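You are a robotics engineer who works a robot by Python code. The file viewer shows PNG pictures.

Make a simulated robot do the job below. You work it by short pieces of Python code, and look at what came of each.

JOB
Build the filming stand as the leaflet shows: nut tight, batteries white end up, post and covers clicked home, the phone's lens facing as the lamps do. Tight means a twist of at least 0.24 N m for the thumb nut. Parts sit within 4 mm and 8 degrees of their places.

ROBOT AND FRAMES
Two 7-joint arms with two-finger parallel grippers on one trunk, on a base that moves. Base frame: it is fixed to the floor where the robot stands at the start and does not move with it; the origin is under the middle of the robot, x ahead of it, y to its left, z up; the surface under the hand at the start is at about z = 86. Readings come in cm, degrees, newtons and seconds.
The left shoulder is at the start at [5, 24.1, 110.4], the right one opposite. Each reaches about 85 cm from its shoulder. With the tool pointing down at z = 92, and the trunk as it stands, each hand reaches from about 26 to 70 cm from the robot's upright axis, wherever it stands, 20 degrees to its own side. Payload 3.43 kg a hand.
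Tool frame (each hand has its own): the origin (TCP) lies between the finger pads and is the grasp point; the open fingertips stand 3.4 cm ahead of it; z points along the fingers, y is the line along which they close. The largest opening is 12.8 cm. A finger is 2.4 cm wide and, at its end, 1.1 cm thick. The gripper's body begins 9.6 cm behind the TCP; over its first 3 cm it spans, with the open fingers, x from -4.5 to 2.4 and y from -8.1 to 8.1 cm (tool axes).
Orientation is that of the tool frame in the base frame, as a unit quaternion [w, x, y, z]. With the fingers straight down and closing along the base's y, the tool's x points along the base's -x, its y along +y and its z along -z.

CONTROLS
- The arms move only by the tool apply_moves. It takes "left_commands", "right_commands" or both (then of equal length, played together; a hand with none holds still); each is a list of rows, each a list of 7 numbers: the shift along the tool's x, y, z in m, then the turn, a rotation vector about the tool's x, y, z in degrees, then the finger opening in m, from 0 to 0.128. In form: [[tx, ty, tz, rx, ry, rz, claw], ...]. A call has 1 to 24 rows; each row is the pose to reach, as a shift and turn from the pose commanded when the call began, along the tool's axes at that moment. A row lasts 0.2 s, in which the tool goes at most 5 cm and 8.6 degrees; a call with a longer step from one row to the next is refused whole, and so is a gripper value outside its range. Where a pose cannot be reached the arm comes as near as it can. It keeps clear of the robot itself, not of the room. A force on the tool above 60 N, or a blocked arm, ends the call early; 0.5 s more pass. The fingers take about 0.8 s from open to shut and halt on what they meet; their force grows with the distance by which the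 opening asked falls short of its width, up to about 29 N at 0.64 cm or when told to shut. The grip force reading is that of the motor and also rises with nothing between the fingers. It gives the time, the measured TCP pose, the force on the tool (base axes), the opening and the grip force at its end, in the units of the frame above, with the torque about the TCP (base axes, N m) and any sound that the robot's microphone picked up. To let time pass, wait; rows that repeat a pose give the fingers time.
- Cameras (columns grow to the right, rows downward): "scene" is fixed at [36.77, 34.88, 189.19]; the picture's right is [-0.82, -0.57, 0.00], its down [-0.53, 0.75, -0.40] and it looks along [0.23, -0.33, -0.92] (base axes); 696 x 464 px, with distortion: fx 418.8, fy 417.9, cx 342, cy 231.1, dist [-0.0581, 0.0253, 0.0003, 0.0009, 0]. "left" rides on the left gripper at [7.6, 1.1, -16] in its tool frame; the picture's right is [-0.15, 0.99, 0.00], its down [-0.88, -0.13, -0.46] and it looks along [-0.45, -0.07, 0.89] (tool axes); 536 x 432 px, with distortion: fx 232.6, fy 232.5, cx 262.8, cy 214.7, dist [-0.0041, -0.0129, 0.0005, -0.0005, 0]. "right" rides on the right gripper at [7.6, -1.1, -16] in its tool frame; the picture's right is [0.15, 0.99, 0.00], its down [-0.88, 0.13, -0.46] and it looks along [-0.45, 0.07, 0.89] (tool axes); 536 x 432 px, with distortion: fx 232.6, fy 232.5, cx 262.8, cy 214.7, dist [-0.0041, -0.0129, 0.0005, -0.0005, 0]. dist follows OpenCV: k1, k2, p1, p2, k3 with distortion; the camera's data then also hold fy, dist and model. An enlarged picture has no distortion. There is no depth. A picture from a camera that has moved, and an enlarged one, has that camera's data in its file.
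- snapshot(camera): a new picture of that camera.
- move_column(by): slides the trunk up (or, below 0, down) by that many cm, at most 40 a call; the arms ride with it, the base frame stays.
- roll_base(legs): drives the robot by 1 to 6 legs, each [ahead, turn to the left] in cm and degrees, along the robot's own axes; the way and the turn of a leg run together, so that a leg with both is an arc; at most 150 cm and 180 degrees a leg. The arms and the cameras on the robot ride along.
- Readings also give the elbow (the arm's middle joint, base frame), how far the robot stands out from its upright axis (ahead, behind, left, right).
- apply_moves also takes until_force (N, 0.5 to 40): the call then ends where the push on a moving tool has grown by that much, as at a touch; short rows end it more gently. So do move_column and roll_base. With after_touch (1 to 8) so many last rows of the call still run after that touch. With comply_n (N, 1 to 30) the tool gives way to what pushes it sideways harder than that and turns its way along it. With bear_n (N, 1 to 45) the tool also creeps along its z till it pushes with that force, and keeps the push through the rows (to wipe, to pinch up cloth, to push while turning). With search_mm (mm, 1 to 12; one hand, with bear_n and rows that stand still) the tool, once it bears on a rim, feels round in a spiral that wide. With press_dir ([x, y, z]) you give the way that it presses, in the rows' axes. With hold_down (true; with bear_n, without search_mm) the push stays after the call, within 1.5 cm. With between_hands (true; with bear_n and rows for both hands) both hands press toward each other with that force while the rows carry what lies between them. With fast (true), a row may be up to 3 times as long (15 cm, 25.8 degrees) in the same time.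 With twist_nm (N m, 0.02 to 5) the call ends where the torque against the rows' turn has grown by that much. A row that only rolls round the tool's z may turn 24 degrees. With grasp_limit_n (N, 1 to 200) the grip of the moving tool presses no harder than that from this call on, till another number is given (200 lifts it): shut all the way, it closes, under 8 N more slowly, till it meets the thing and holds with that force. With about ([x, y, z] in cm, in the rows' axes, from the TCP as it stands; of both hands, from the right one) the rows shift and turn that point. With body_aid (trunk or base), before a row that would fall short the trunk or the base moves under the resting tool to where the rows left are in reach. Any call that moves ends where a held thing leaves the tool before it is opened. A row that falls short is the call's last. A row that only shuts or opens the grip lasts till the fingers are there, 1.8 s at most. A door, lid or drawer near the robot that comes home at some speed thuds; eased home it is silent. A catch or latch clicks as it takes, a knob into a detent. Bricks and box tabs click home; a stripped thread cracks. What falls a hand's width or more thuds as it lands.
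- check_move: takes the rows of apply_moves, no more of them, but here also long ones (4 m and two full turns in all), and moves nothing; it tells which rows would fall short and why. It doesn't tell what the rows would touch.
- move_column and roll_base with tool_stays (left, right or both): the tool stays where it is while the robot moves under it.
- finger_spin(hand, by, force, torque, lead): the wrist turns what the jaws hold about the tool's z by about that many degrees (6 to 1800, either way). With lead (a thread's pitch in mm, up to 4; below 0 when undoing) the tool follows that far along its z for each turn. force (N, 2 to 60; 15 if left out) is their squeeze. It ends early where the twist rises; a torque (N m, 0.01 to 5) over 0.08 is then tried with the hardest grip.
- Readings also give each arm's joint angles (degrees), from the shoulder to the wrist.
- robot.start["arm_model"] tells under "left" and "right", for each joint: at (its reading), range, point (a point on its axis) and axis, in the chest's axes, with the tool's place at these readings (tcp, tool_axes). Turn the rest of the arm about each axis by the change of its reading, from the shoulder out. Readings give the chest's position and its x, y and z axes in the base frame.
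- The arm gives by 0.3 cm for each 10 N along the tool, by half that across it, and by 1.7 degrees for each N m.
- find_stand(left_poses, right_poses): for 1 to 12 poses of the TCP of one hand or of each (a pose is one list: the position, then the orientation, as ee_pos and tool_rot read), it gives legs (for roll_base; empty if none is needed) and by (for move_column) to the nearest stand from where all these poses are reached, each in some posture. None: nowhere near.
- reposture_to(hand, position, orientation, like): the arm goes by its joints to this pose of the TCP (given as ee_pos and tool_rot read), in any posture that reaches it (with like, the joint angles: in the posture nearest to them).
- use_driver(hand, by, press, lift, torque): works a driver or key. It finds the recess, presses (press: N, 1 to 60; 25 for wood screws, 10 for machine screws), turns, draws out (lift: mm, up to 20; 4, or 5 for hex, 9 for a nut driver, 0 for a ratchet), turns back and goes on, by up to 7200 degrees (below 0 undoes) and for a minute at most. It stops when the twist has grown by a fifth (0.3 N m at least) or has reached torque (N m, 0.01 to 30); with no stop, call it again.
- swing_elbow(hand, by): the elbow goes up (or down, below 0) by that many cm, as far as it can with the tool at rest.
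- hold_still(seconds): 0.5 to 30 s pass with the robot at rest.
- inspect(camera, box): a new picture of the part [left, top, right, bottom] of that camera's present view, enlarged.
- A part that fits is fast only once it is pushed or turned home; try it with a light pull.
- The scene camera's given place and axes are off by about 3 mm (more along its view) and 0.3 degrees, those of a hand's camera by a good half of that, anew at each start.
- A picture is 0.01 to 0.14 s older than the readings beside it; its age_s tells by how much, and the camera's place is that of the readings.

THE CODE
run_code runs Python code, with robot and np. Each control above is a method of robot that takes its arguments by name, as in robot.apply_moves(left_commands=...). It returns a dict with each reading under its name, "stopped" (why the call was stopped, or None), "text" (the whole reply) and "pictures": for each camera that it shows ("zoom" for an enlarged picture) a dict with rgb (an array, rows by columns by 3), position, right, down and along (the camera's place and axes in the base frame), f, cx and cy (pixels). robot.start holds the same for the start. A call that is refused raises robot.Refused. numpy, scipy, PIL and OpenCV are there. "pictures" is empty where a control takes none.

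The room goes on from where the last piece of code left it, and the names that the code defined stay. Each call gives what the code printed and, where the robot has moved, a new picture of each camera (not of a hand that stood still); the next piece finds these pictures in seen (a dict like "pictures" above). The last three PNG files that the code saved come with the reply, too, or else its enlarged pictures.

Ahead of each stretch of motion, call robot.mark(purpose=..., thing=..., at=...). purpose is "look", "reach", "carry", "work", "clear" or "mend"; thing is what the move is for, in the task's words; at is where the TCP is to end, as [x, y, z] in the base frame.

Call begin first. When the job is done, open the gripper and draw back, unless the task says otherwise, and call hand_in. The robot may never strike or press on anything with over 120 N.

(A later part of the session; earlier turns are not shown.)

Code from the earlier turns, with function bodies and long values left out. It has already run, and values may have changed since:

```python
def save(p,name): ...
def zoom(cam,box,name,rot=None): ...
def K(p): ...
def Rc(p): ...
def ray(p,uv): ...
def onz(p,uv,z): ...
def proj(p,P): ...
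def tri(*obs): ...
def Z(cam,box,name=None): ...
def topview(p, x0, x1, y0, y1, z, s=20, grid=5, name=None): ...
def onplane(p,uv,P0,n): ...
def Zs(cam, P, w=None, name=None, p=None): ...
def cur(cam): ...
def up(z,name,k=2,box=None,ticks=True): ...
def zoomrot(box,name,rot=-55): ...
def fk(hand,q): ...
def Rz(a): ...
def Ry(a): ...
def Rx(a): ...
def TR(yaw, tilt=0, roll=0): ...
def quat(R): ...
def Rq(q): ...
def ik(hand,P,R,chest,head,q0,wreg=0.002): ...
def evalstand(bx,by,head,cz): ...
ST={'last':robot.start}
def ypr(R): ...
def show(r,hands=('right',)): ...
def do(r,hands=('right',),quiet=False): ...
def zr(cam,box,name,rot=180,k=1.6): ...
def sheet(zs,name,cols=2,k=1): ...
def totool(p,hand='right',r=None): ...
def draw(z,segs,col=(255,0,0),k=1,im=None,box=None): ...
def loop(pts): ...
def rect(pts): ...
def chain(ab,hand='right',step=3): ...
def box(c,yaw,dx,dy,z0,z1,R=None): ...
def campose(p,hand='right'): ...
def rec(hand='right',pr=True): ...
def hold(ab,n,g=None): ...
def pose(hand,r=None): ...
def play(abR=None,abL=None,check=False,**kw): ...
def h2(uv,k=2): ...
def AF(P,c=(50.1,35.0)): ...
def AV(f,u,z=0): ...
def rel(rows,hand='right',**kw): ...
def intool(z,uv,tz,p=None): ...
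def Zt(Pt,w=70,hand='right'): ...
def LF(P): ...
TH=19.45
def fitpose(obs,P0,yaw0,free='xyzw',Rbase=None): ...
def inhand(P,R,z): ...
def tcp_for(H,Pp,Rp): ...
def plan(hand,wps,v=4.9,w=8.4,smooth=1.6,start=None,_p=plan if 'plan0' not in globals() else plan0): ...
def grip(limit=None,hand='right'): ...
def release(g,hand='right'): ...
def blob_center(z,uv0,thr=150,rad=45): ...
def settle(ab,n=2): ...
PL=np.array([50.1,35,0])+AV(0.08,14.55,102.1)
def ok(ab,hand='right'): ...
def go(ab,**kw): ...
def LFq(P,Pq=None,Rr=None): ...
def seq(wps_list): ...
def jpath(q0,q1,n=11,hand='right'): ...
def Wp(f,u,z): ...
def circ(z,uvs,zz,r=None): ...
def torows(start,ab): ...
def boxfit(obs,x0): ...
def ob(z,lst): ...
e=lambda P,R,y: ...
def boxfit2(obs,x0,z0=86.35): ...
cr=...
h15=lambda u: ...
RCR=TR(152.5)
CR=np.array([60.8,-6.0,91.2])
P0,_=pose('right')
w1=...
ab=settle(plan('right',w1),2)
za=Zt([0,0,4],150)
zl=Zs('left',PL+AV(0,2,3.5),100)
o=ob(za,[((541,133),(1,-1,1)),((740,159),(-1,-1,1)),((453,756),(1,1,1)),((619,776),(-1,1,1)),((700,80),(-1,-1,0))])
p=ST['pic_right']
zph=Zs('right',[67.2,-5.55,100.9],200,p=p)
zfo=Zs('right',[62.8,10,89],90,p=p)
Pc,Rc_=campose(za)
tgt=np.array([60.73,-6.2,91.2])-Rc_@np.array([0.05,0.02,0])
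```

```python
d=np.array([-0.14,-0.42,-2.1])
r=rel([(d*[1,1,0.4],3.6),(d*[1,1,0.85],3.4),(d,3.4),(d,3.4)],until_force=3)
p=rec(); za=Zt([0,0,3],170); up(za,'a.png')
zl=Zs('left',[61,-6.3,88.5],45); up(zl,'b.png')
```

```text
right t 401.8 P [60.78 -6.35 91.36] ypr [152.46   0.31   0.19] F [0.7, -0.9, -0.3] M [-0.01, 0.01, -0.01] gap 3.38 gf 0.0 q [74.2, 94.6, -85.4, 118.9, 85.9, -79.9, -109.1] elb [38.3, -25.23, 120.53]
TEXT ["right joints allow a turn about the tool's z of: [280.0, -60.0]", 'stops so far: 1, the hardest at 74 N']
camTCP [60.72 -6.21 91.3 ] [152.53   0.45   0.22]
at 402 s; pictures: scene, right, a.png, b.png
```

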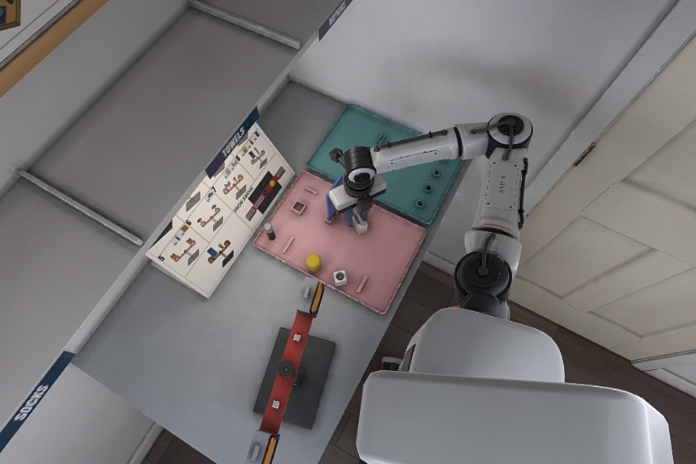

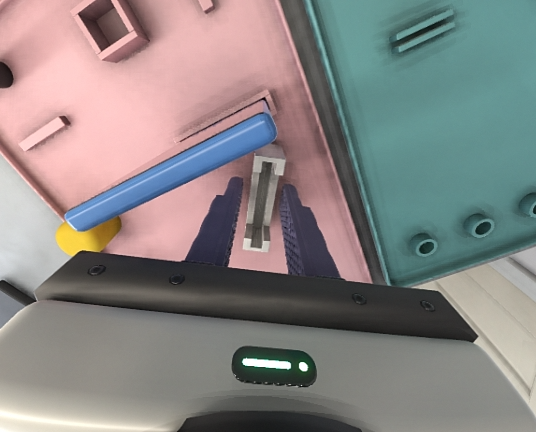

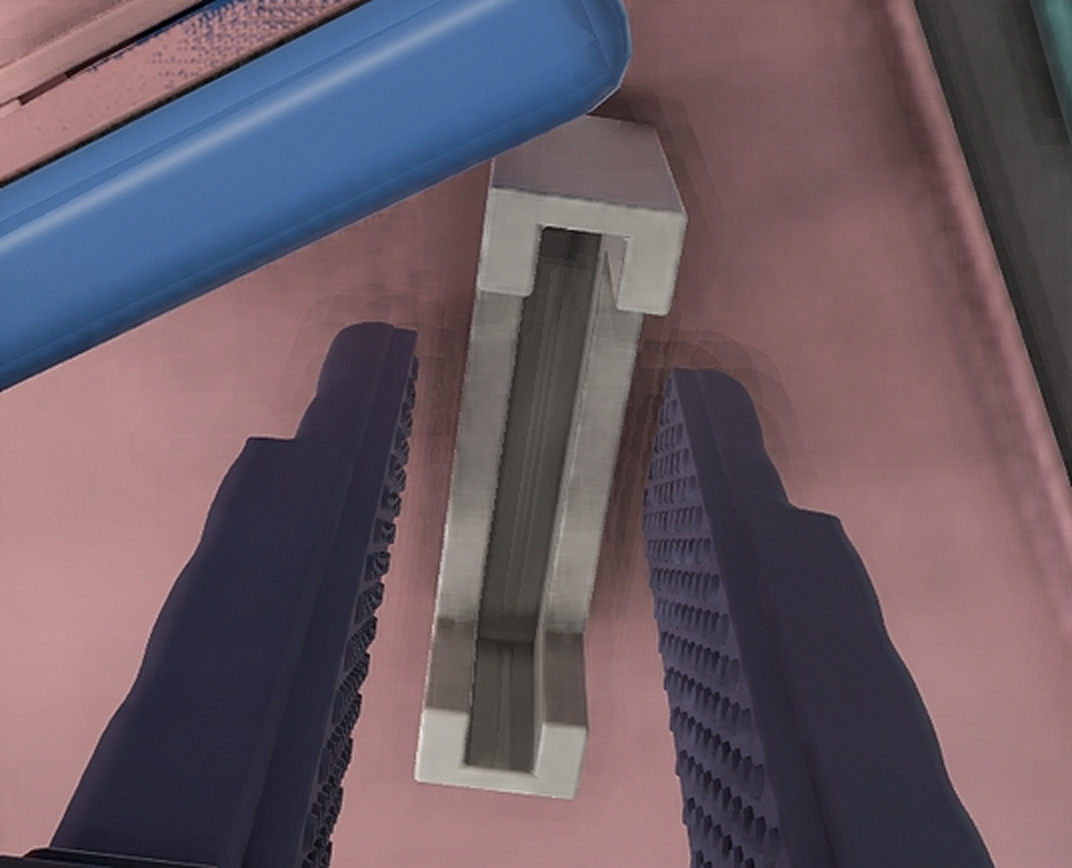

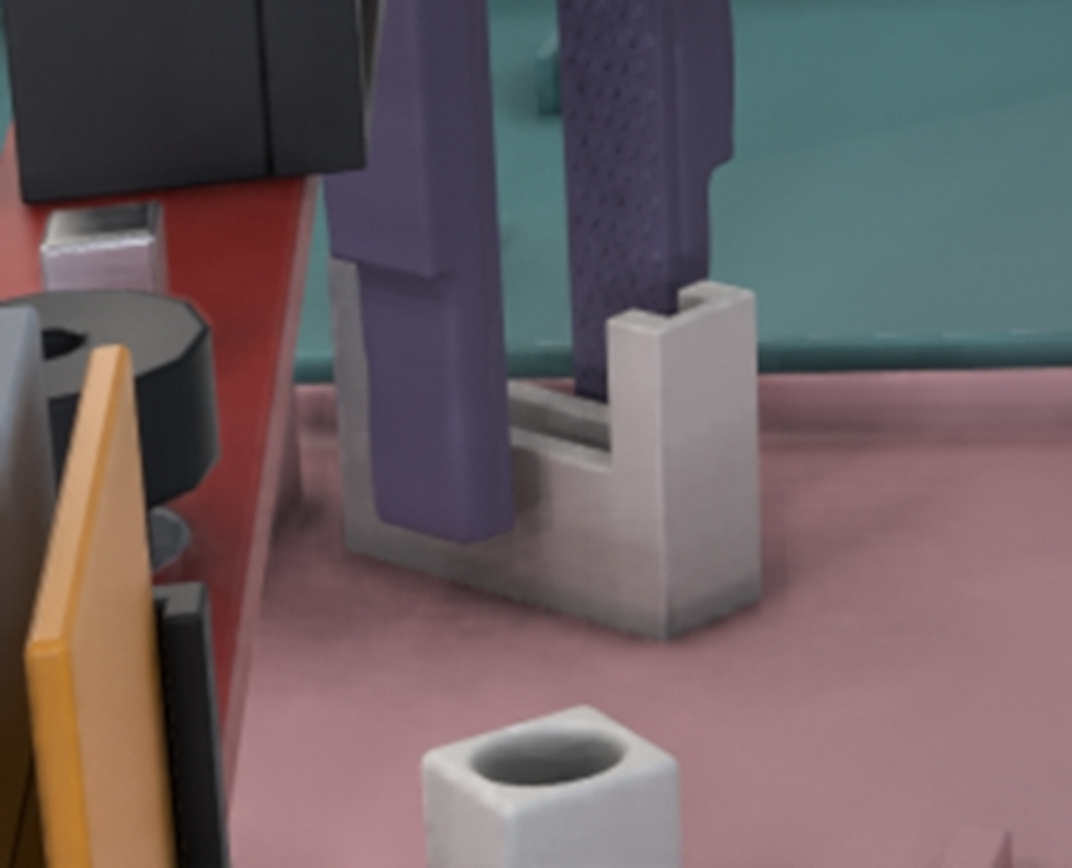

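```python
r=grip(15)
assert 1.9<r['right_finger_gap']<2.3
p=rec(); zg=Zt([0,0,3],170)
P0,_=pose('right')
PhC=Wp(0.0,6.6,109.05); RH=TR(TH+89.7,0.3,0.15)
w2=[dict(P=P0+[-0.3,0,3],v=2),dict(P=[56.5,-2,103],R=TR(146)),dict(P=Wp(-6.5,-24,113.5),R=TR(132)),dict(P=Wp(-2,-7,113.8),R=TR(114)),dict(P=PhC+[0,0,2.8],R=RH),dict(P=PhC+[0,0,0.8],v=1.5),dict(P=PhC,v=0.6)]
ab=settle(plan('right',w2),2)
print(len(ab),[tuple(AF(a[0]).round(1).tolist()) for a in ab])
robot.mark(purpose='carry',thing='phone cradle',at=PhC.tolist())
r=go(ab)
p=rec()
zB=Zt([2.5,0,4],200); up(zB,'a.png')
zl=Zs('left',Wp(0,8,106),80); up(zl,'b.png'); up(zg,'c.png')
```

```text
right t 403.2 P [60.73 -6.16 91.37] ypr [152.46   0.33   0.08] F [-1.3, -0.5, 0.5] M [0.02, -0.01, -0.02] gap 2.12 gf 14.0 q [74.1, 94.6, -85.4, 119.1, 85.9, -79.8, -109.0] elb [38.3, -25.23, 120.53]
TEXT ["right joints allow a turn about the tool's z of: [280.0, -60.0]", 'stops so far: 1, the hardest at 74 N']
camTCP [60.69 -6.05 91.29] [152.59   0.34   0.08]
20 [(-3.7, -42.2, 91.9), (-4.0, -42.0, 93.8), (-4.7, -40.5, 97.0), (-5.7, -38.1, 101.0), (-6.3, -35.1, 104.5), (-6.4, -31.4, 107.6), (-6.4, -27.6, 110.6), (-6.2, -23.6, 112.9), (-5.2, -19.1, 113.6), (-4.0, -14.5, 113.7), (-2.8, -9.8, 113.7), (-1.8, -5.1, 113.5), (-1.0, -0.4, 112.8), (-0.4, 4.1, 112.1), (-0.0, 6.4, 111.0), (-0.0, 6.6, 109.9), (-0.0, 6.6, 109.2), (-0.0, 6.6, 109.0), (-0.0, 6.6, 109.0), (-0.0, 6.6, 109.0)]
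right t 407.3 P [ 47.73  40.92 108.94] ypr [109.54   0.07  -0.09] F [-0.4, 0.1, 0.1] M [0.0, 0.0, -0.02] gap 2.12 gf 14.0 q [108.4, 6.8, -86.0, 98.5, 109.0, -93.0, 2.1] elb [57.15, 12.35, 130.44]
TEXT ["right joints allow a turn about the tool's z of: [200.0, -170.0]", 'stops so far: 1, the hardest at 74 N']
camTCP [ 47.82  41.07 108.89] [109.47   0.24   0.02]
at 407 s; pictures: scene, right, a.png, b.png, c.png
```

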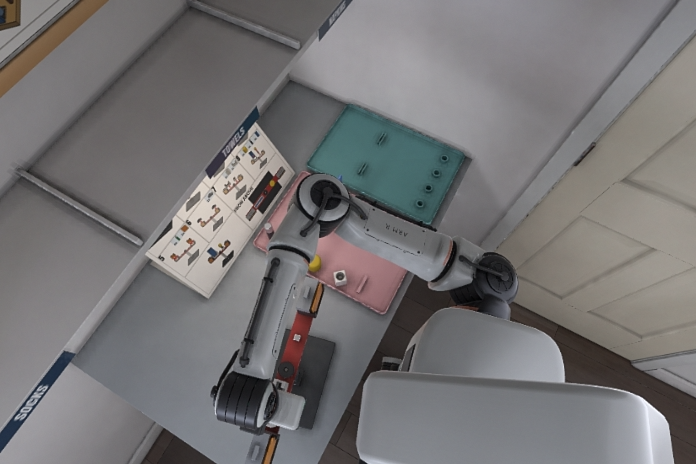

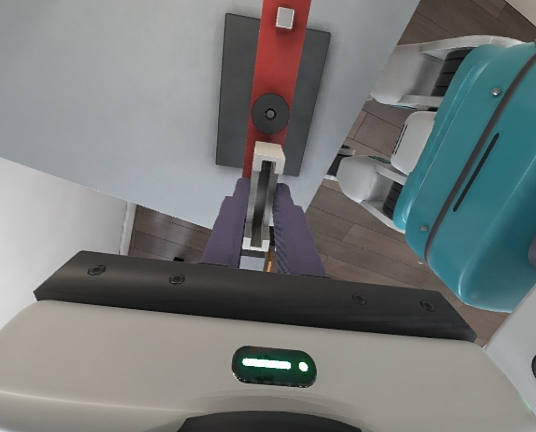

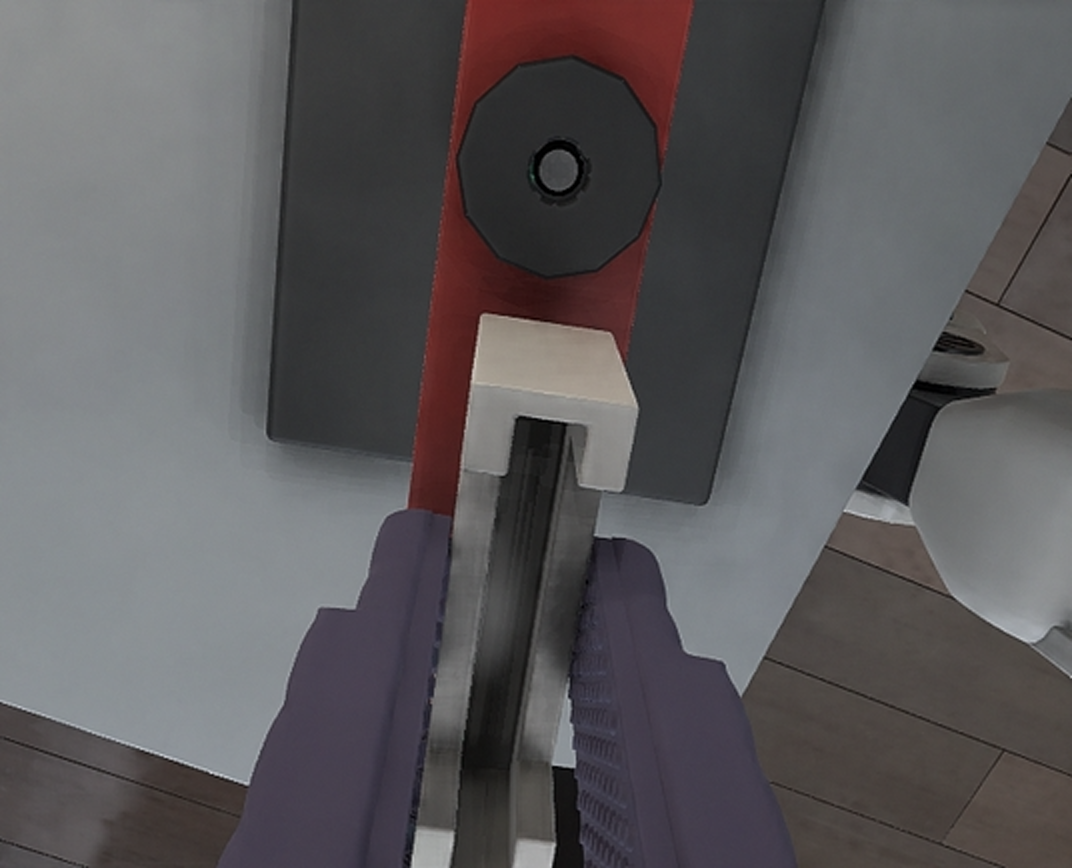

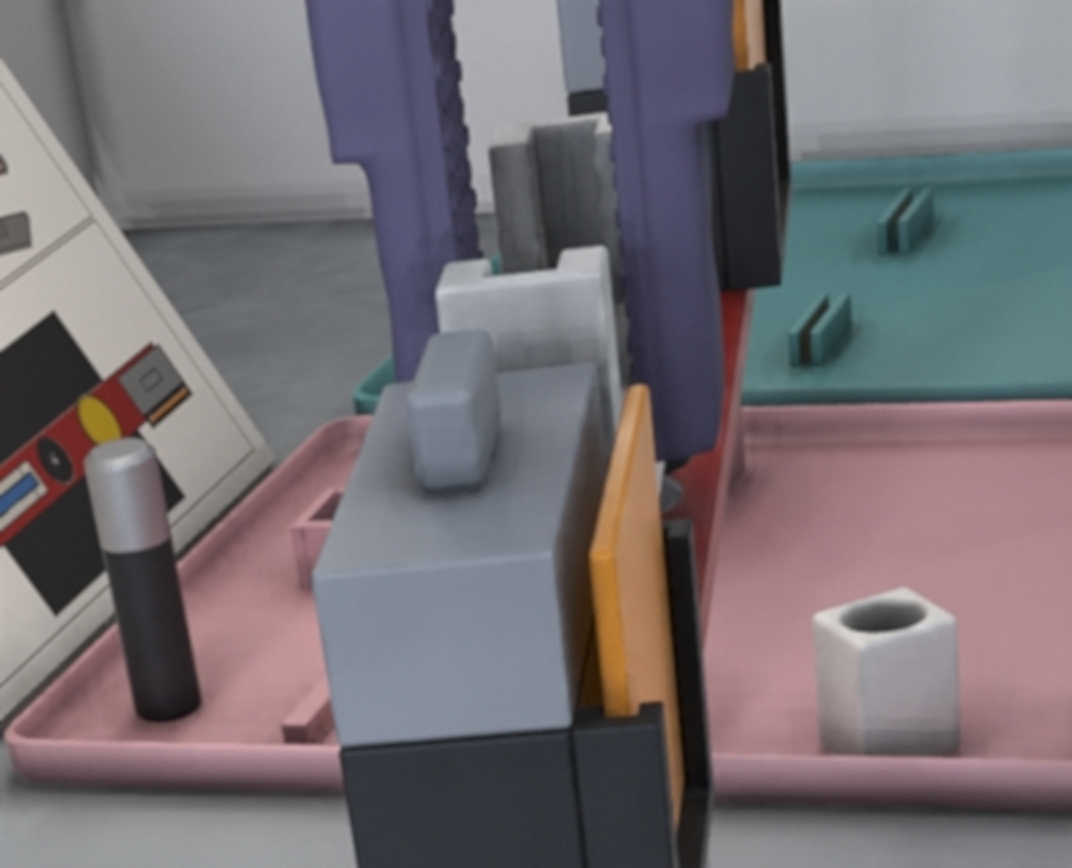

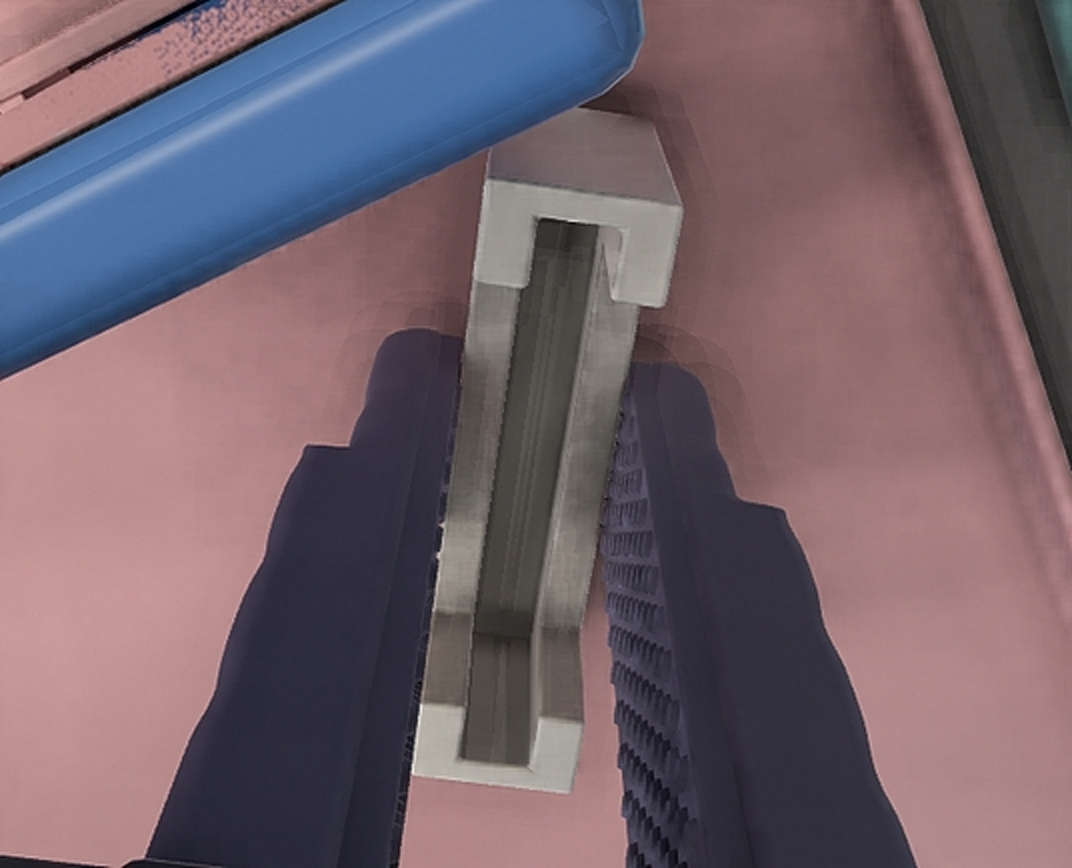

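```python
z1=Zt([0,0,2.5],170); up(z1,'a.png')
z2=Zs('right',Wp(0,1.3,104.3),90,p=ST['pic_right']); up(z2,'b.png')
z3=Zs('right',Wp(0,-6.6,103.5),70,p=ST['pic_right']); up(z3,'c.png')
```

```text
at 407 s; pictures: a.png, b.png, c.png
```

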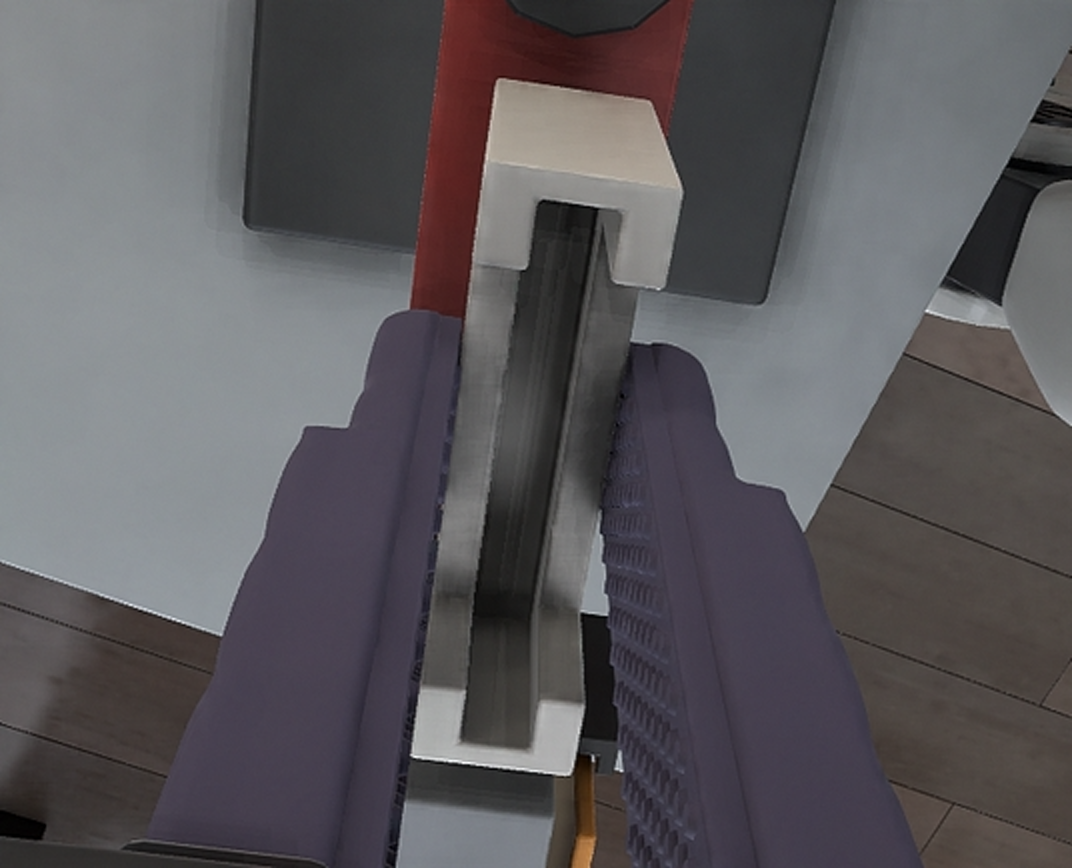

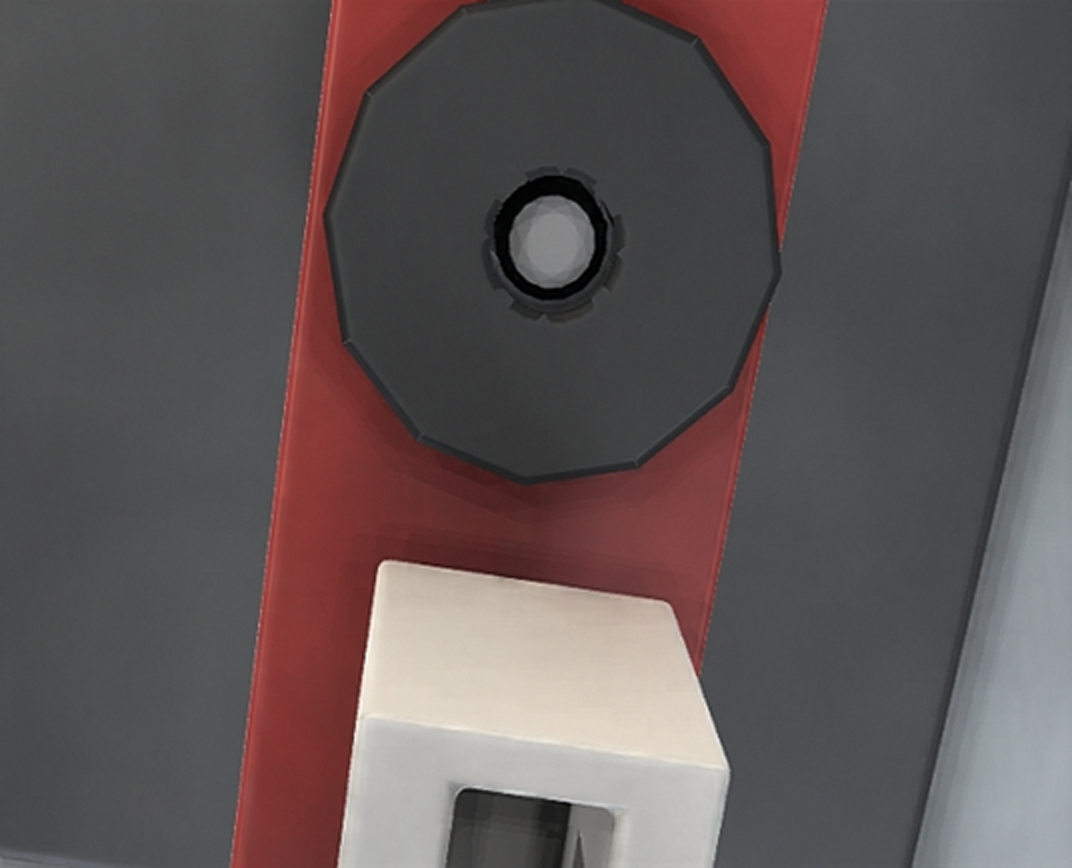

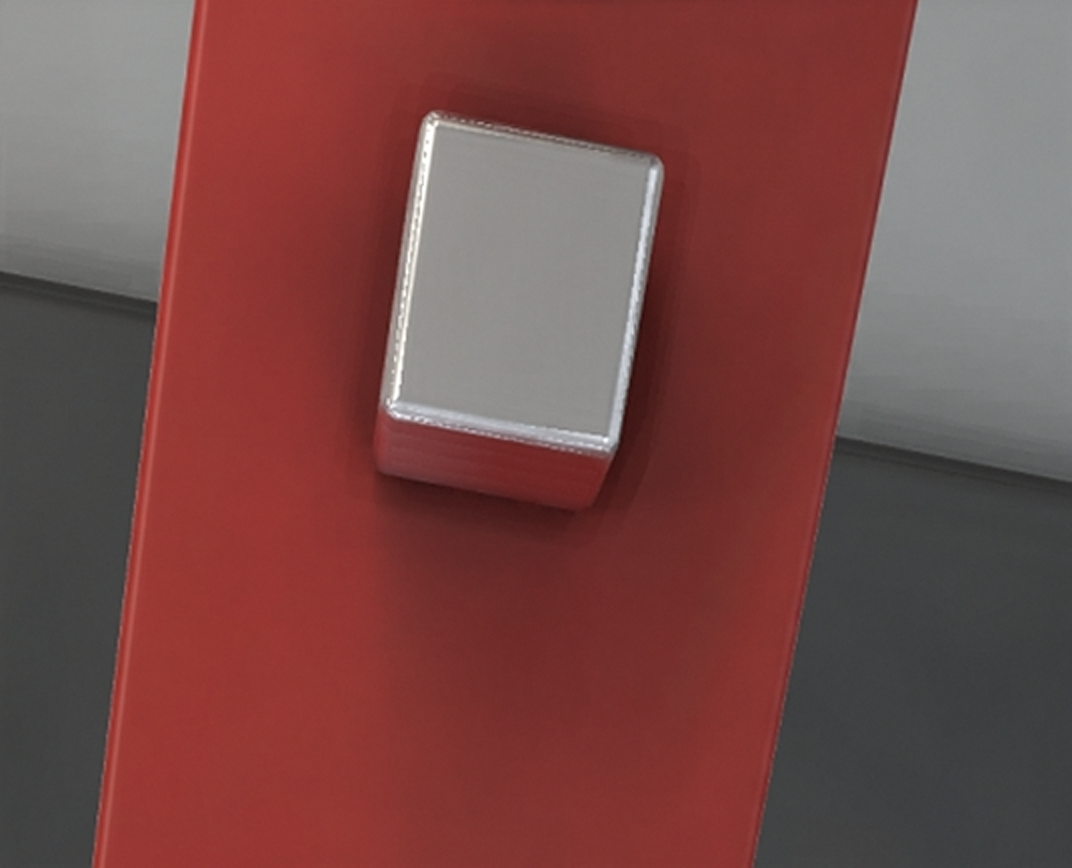

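```python
Wc,Lc,Hc=1.08,4.0,4.88
Pc,Rc_=campose(z1)
oc=ob(z1,[((497,77),(Wc,-Lc,0)),((652,100),(-Wc,-Lc,0)),((483,163),(Wc,-Lc,Hc)),((684,189),(-Wc,-Lc,Hc)),((408,758),(Wc,Lc,Hc)),((572,777),(-Wc,Lc,Hc))])+ob(z2,[((379,558),(Wc,-Lc,0)),((671,601),(-Wc,-Lc,0)),((359,713),(Wc,-Lc,Hc)),((732,768),(-Wc,-Lc,Hc))])
a,Ra=fitpose(oc,Pc-[0,0,5],TH,'xyzw'); print(AF(a)); a2,Ra2=fitpose(oc,Pc-[0,0,5],TH,'xyzwpr'); print(AF(a2))
nv=[(465,7),(368,92),(323,215),(342,343),(417,439),(528,485),(638,467),(732,391),(782,269),(771,146),(697,37)]
for zz in (104.2,104.4): c=circ(z2,nv,zz); print('nut',AF(c[0]),c[1:],AF(onz(z2,h2((528,485)),zz)))
print('bar',[AF(onz(z2,h2(u),102.2)) for u in [(331,0),(230,866),(830,0),(700,680)]],[AF(onz(z3,h2(u),102.2)) for u in [(193,0),(92,866),(919,0),(753,866)]])
pg=rect([onz(z3,h2(u),103.35) for u in [(424,108),(667,156),(618,457),(383,410)]]); print(pg,AF(pg[0]))
```

```text
fit [ 47.87  40.95 104.02] yaw 19.61 p 0.00 r 0.00 rms px 1.20
[ -0.12   6.35 104.02]
fit [ 47.89  40.93 104.01] yaw 19.58 p -0.25 r -0.51 rms px 0.68
[ -0.11   6.32 104.01]
nut [  0.07   0.06 104.2 ] (np.float64(1.592), np.float64(0.011)) [ -0.     1.65 104.2 ]
nut [  0.08   0.05 104.4 ] (np.float64(1.576), np.float64(0.011)) [  0.     1.62 104.4 ]
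bar [array([  1.86,  -1.2 , 102.2 ]), array([  1.9 ,   5.31, 102.2 ]), array([ -1.74,  -1.74, 102.2 ]), array([ -1.71,   3.22, 102.2 ])] [array([  1.82,  -7.64, 102.2 ]), array([  1.83,  -4.01, 102.2 ]), array([ -1.78,  -8.18, 102.2 ]), array([ -1.75,  -4.53, 102.2 ])]
(array([ 52.29,  28.87, 103.35]), array([1.19, 1.17, 1.19, 1.16]), array([19.3, 19.5, 18.9, 19.6]), 19.31) [  0.02  -6.51 103.35]
at 407 s; pictures: none, as the robot has not moved
```

```python
d=AV(0.13,0.22,-0.33)
r=rel([(d,0)]*4,until_force=3)
p=rec()
z2=Zs('right',Wp(0,1.5,104.3),90,p=p); up(z2,'b.png')
Hcr=inhand((a+a2)/2,Ra2,z1)
```

```text
right t 408.3 P [ 47.81  41.07 108.65] ypr [109.54   0.07  -0.09] F [0.2, 0.1, -0.5] M [-0.01, 0.01, -0.01] gap 2.12 gf 13.9 q [108.1, 6.5, -86.3, 98.2, 108.6, -92.8, 1.9] elb [57.29, 12.53, 130.01]
TEXT ["right joints allow a turn about the tool's z of: [200.0, -170.0]", 'stops so far: 1, the hardest at 74 N']
camTCP [ 47.91  41.12 108.55] [109.49   0.16  -0.03]
at 408 s; pictures: scene, right, b.png
```

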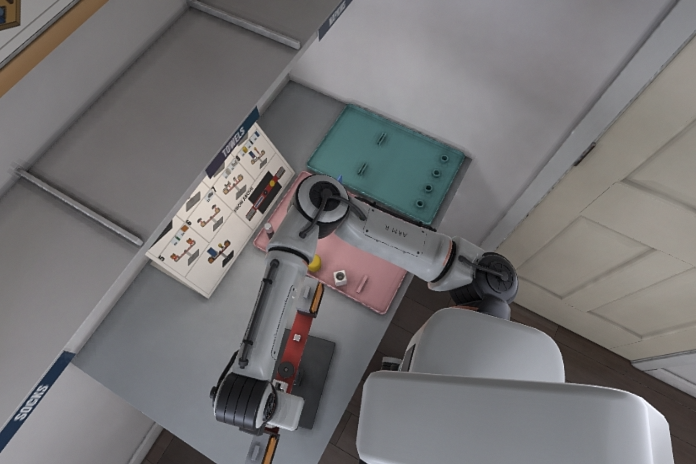

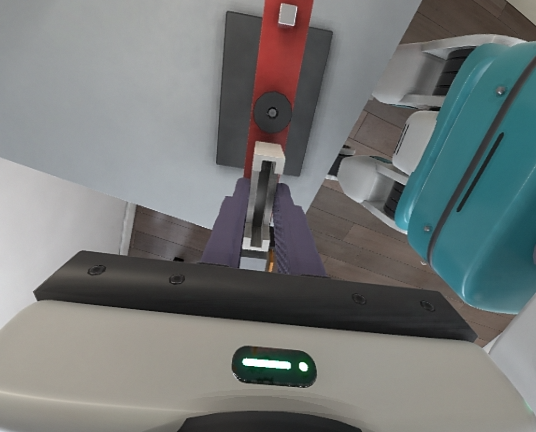

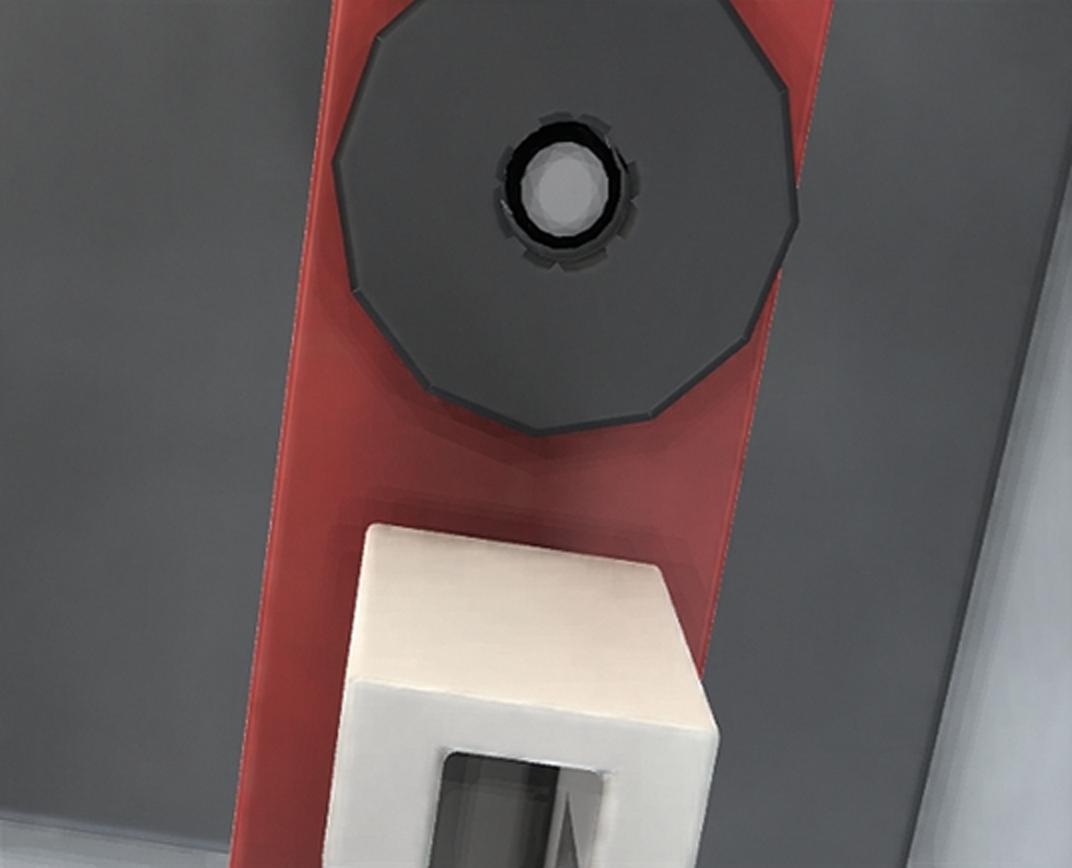

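```python
Pc,Rc_=campose(z2); cb=Pc+Rc_@Hcr[0]; print('cradle',AF(cb))
nv=[(377,37),(332,162),(352,292),(428,389),(540,437),(653,419),(749,342),(799,218),(788,91)]
c=circ(z2,nv,104.25); print('nut',AF(c[0]),c[1:],AF(onz(z2,h2((540,437)),104.25)))
print('bar',[AF(onz(z2,h2(u),102.2)) for u in [(331,0),(229,866),(834,0),(704,680)]])
print('cradle end',[AF(onz(z2,h2(u),cb[2])) for u in [(367,521),(660,565)]])
```

```text
cradle [ -0.01   6.35 103.67]
nut [  0.04  -0.08 104.25] (np.float64(1.586), np.float64(0.013)) [ -0.03   1.51 104.25]
bar [array([  1.85,  -0.97, 102.2 ]), array([  1.87,   5.51, 102.2 ]), array([ -1.75,  -1.5 , 102.2 ]), array([ -1.74,   3.43, 102.2 ])]
cradle end [array([  1.1 ,   2.35, 103.67]), array([ -1.08,   2.34, 103.67])]
at 408 s; pictures: none, as the robot has not moved
```

```python
d=AV(0.07,0.17,0)
robot.mark(purpose='carry',thing='phone cradle',at=[47.9,41.3,107.2])
r=rel([(d+[0,0,-k],0) for k in (0.0,0.1,0.25,0.45,0.7,0.95,1.2,1.4,1.55,1.7)],until_force=4)
p=rec()
z2=Zs('right',Wp(0,1.5,104.3),90,p=p); up(z2,'a.png')
zl=Zs('left',Wp(0,8,106),80); up(zl,'b.png')
```

```text
right t 409.9 P [ 47.84  41.39 108.3 ] ypr [109.54  -0.     0.  ] F [-0.2, -2.0, 1.8] M [-0.14, 0.02, -0.03] gap 2.12 gf 14.5 q [107.7, 5.7, -86.5, 97.2, 108.2, -92.9, 1.7] elb [56.87, 13.13, 129.62]
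STOPPED stopped in row 6 (right hand): the force on the tool changed by as much as was asked; the commanded pose now lies on the row's line, as far along as the tool got
TEXT ["right joints allow a turn about the tool's z of: [200.0, -170.0]", 'stops so far: 1, the hardest at 74 N', "stopped in row 6 (right hand): the force on the tool changed by as much as was asked; the commanded pose now lies on the row's line, as far along as the tool got"]
camTCP [ 48.04  41.44 108.34] [109.59  -0.04   0.02]
at 410 s; pictures: scene, right, a.png, b.png
```

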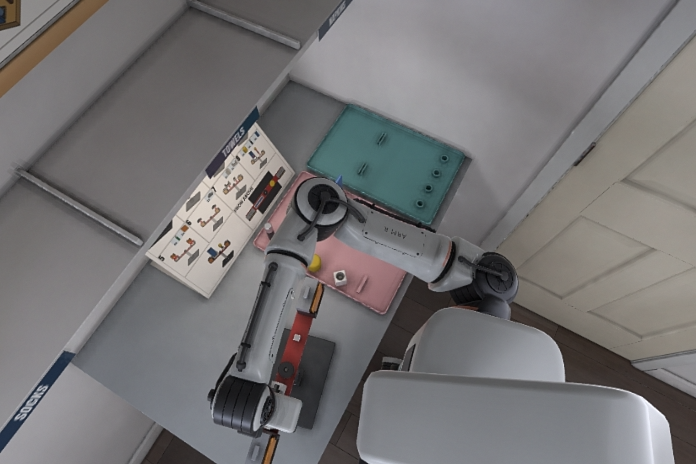

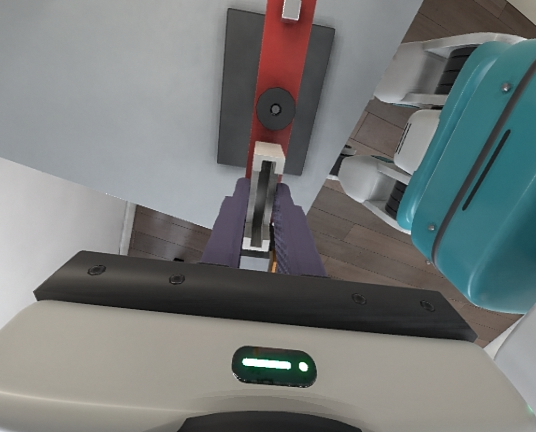

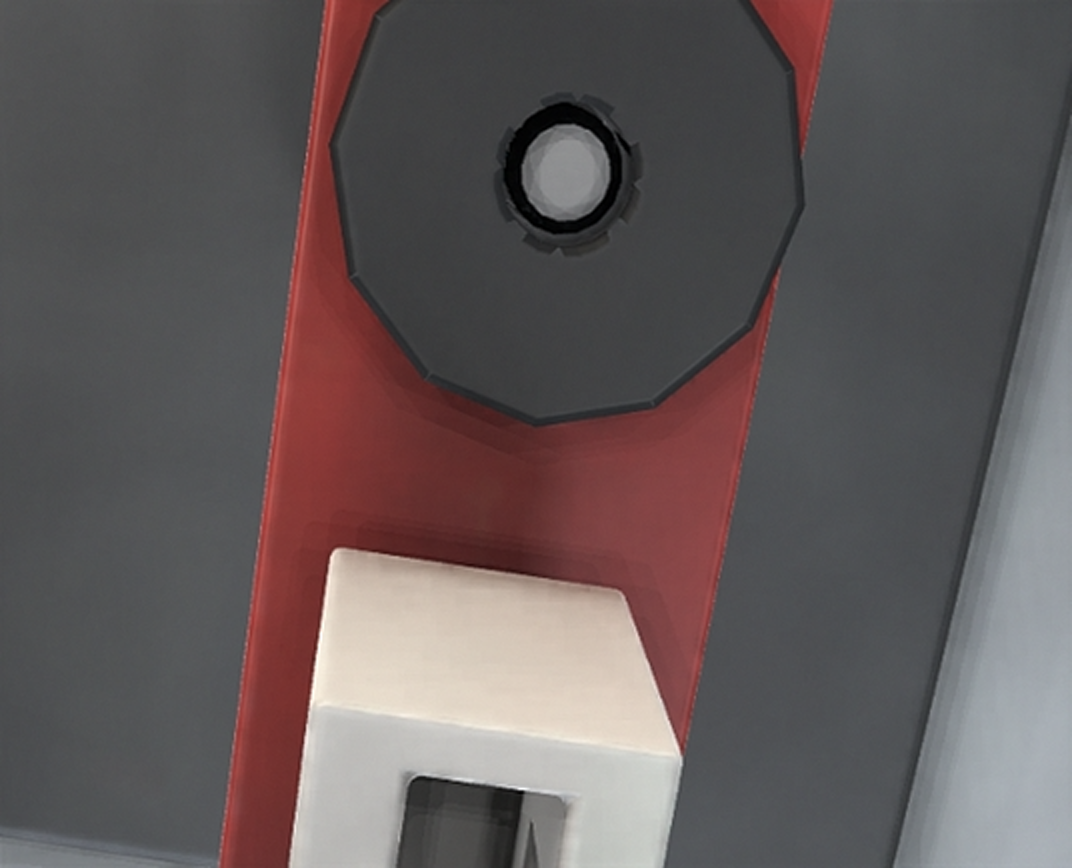

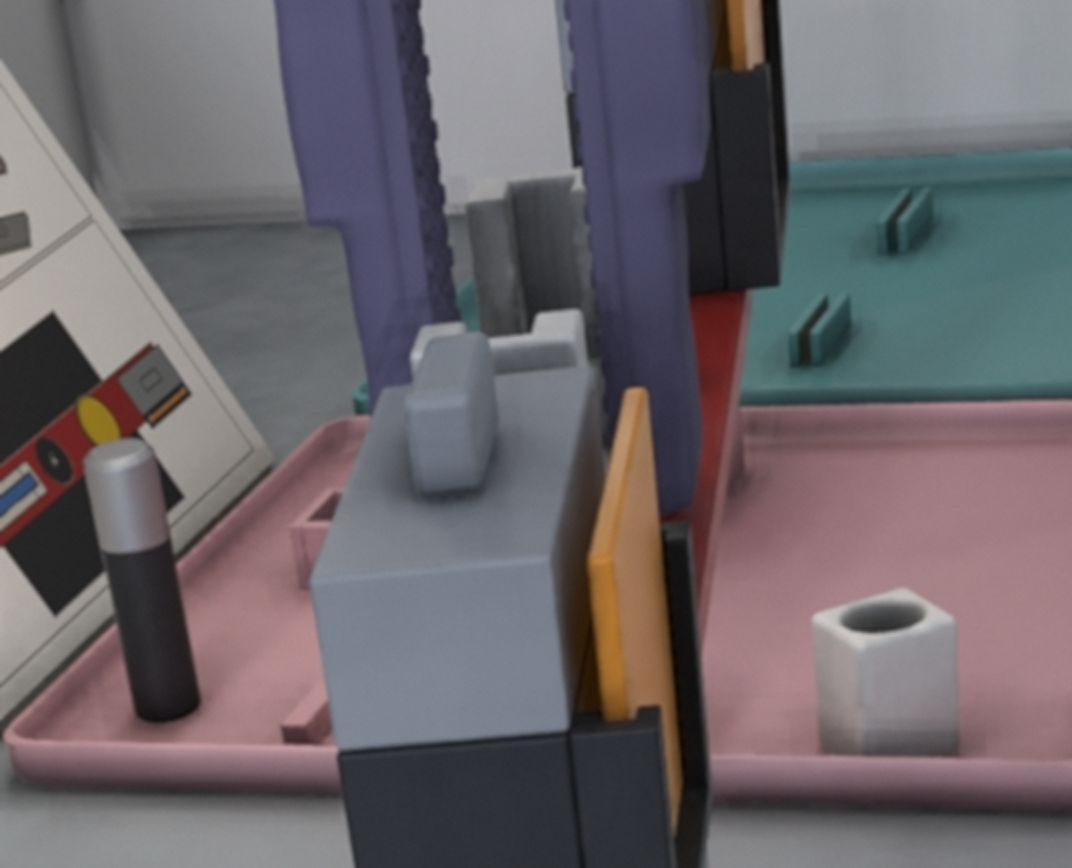

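```python
Pc,Rc_=campose(z2); cb=Pc+Rc_@Hcr[0]; print('cradle',AF(cb))
nv=[(376,15),(329,145),(349,277),(426,379),(540,427),(656,406),(753,329),(805,204),(795,69)]
c=circ(z2,nv,104.25); print('nut',AF(c[0]),c[1:],AF(onz(z2,h2((540,427)),104.25)))
print('bar',[AF(onz(z2,h2(u),102.2)) for u in [(324,0),(219,866),(833,0),(685,750)]])
print('cradle end',[AF(onz(z2,h2(u),cb[2])) for u in [(331,546),(624,590)]])
```

```text
cradle [  0.22   6.59 103.46]
nut [  0.08  -0.13 104.25] (np.float64(1.596), np.float64(0.007)) [  0.     1.46 104.25]
bar [array([  1.89,  -0.92, 102.2 ]), array([  1.9 ,   5.45, 102.2 ]), array([ -1.71,  -1.46, 102.2 ]), array([ -1.69,   3.96, 102.2 ])]
cradle end [array([  1.33,   2.6 , 103.46]), array([ -0.85,   2.59, 103.46])]
at 410 s; pictures: none, as the robot has not moved
```

```python
d=AV(-0.12,-0.11,0)
r=rel([(d*0.5+[0,0,0.12],0)]+[(d+[0,0,-k],0) for k in (-0.12,-0.08,0.05,0.25,0.5,0.75,1.0,1.15,1.3,1.42)],until_force=5)
p=rec()
z2=Zs('right',Wp(0,1.5,104.3),90,p=p); up(z2,'a.png')
zl=Zs('left',Wp(0,8,106),80); up(zl,'b.png')
```

```text
right t 411.7 P [ 47.83  41.36 108.33] ypr [109.54   0.07  -0.09] F [-0.4, 0.0, -0.7] M [0.01, 0.01, 0.02] gap 2.12 gf 13.9 q [107.5, 6.0, -86.3, 97.7, 108.0, -92.9, 1.8] elb [56.97, 12.7, 129.65]
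STOPPED stopped in row 6 (right hand): the force on the tool changed by as much as was asked; the commanded pose now lies on the row's line, as far along as the tool got
TEXT ["right joints allow a turn about the tool's z of: [200.0, -170.0]", 'stops so far: 1, the hardest at 74 N', "stopped in row 6 (right hand): the force on the tool changed by as much as was asked; the commanded pose now lies on the row's line, as far along as the tool got"]
camTCP [ 47.9   41.44 108.3 ] [109.53   0.24  -0.01]
at 412 s; pictures: scene, a.png, b.png
```

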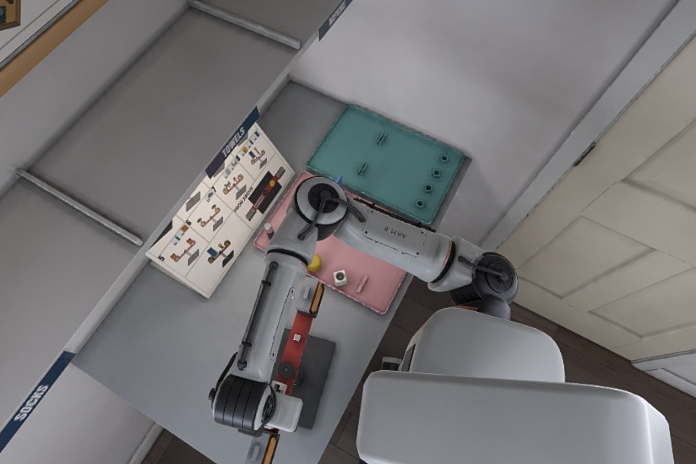

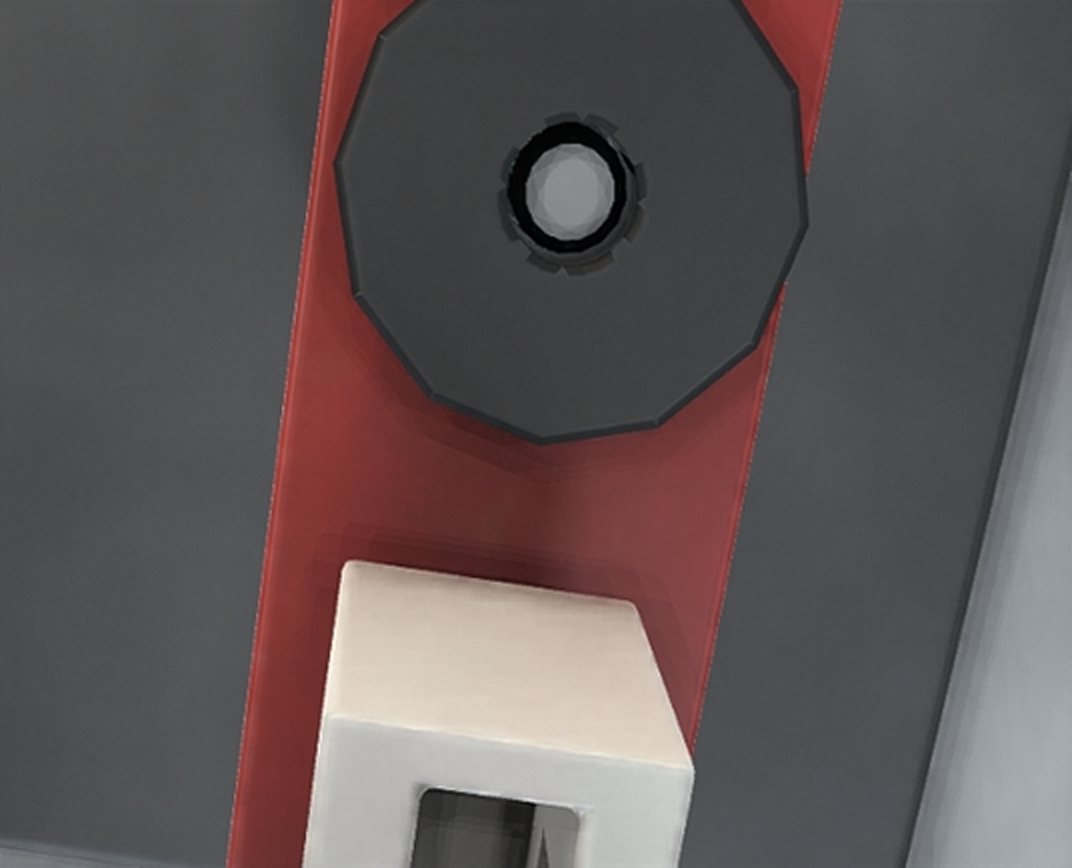

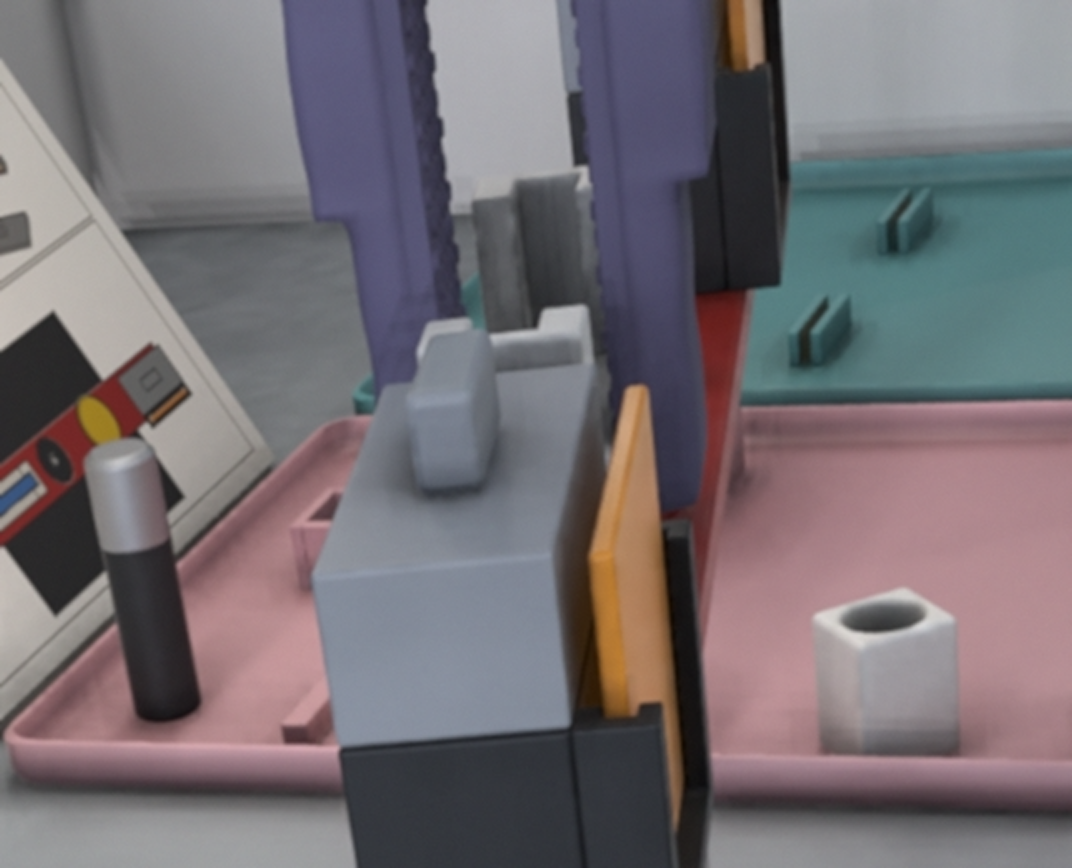

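```python
Pc,Rc_=campose(z2); cb=Pc+Rc_@Hcr[0]; print('cradle',AF(cb))
nv=[(379,35),(334,163),(353,296),(431,397),(544,445),(660,427),(756,348),(809,224),(799,90)]
c=circ(z2,nv,104.25); print('nut',AF(c[0]),c[1:],AF(onz(z2,h2((544,445)),104.25)))
print('bar',[AF(onz(z2,h2(u),102.2)) for u in [(332,0),(227,866),(843,0),(693,757)]])
print('cradle end',[AF(onz(z2,h2(u),cb[2])) for u in [(343,559),(636,602)]])
print(ST['last']['text'])
```

```text
cradle [  0.09   6.66 103.42]
nut [ -0.    -0.02 104.25] (np.float64(1.591), np.float64(0.01)) [ -0.08   1.57 104.25]
bar [array([  1.79,  -0.92, 102.2 ]), array([  1.82,   5.42, 102.2 ]), array([ -1.8 ,  -1.45, 102.2 ]), array([ -1.77,   3.99, 102.2 ])]
cradle end [array([  1.2 ,   2.67, 103.42]), array([ -0.98,   2.66, 103.42])]
t: 411.7
left_ee_pos: [34.69, 70.94, 109.96]
left_tool_rot: [0.322, 0.669, -0.397, 0.54]
left_contact_force: [-0.6, 0.4, -0.2]
left_moment: [-0.05, -0.02, 0.0]
left_finger_gap: 12.79
left_finger_force: 0.0
left_joint angles: [114.8, 107.4, -116.9, 98.9, -19.6, 86.4, -91.1]
left_elbow: [-2.43, 76.83, 116.38]
right_ee_pos: [47.83, 41.36, 108.33]
right_tool_rot: [-0.001, 0.817, -0.577, 0.0]
right_contact_force: [-0.4, 0.0, -0.7]
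right_moment: [0.01, 0.01, 0.02]
right_finger_gap: 2.12
right_finger_force: 13.9
right_joint angles: [107.5, 6.0, -86.3, 97.7, 108.0, -92.9, 1.8]
right_elbow: [56.97, 12.7, 129.65]
right joints allow a turn about the tool's z of: [200.0, -170.0]
trunk travel left (down, up): [-37.4, 2.7]
robot x, y, heading: [16.03, 25.85, 18.9]
stands out: [41.6, 28.0, 64.2, 30.5]
chest position: [16.19, 25.72, 120.24]
chest axes: [[0.9474, 0.3199, 0.0001], [-0.3199, 0.9474, 0.0001], [-0.0001, -0.0001, 1.0]]
stops so far: 1, the hardest at 74 N
stopped in row 6 (right hand): the force on the tool changed by as much as was asked; the commanded pose now lies on the row's line, as far along as the tool got
at 412 s; pictures: none, as the robot has not moved
```

```python
d=AV(-0.09,-0.09,0)
r=rel([(d+[0,0,0.06],0)]*2+[(d+[0,0,-k],0) for k in (0.05,0.25,0.5,0.75,1.0,1.15,1.3,1.42)],until_force=5)
p=rec()
z2=Zs('right',Wp(0,1.5,104.3),90,p=p); up(z2,'a.png')
zl=Zs('left',Wp(0,8,106),80); up(zl,'b.png')
```

```text
right t 413.4 P [ 47.95  41.05 108.14] ypr [109.54   0.25   0.04] F [-0.6, 2.5, -1.0] M [0.13, 0.02, -0.01] gap 2.12 gf 13.8 q [107.3, 6.5, -86.2, 98.4, 107.8, -92.6, 2.1] elb [57.02, 12.52, 129.49]
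STOPPED stopped in row 6 (right hand): the force on the tool changed by as much as was asked; the commanded pose now lies on the row's line, as far along as the tool got
TEXT ["right joints allow a turn about the tool's z of: [200.0, -170.0]", 'stops so far: 1, the hardest at 74 N', "stopped in row 6 (right hand): the force on the tool changed by as much as was asked; the commanded pose now lies on the row's line, as far along as the tool got"]
camTCP [ 47.92  41.22 108.03] [109.53   0.39   0.  ]
at 413 s; pictures: scene, a.png, b.png
```

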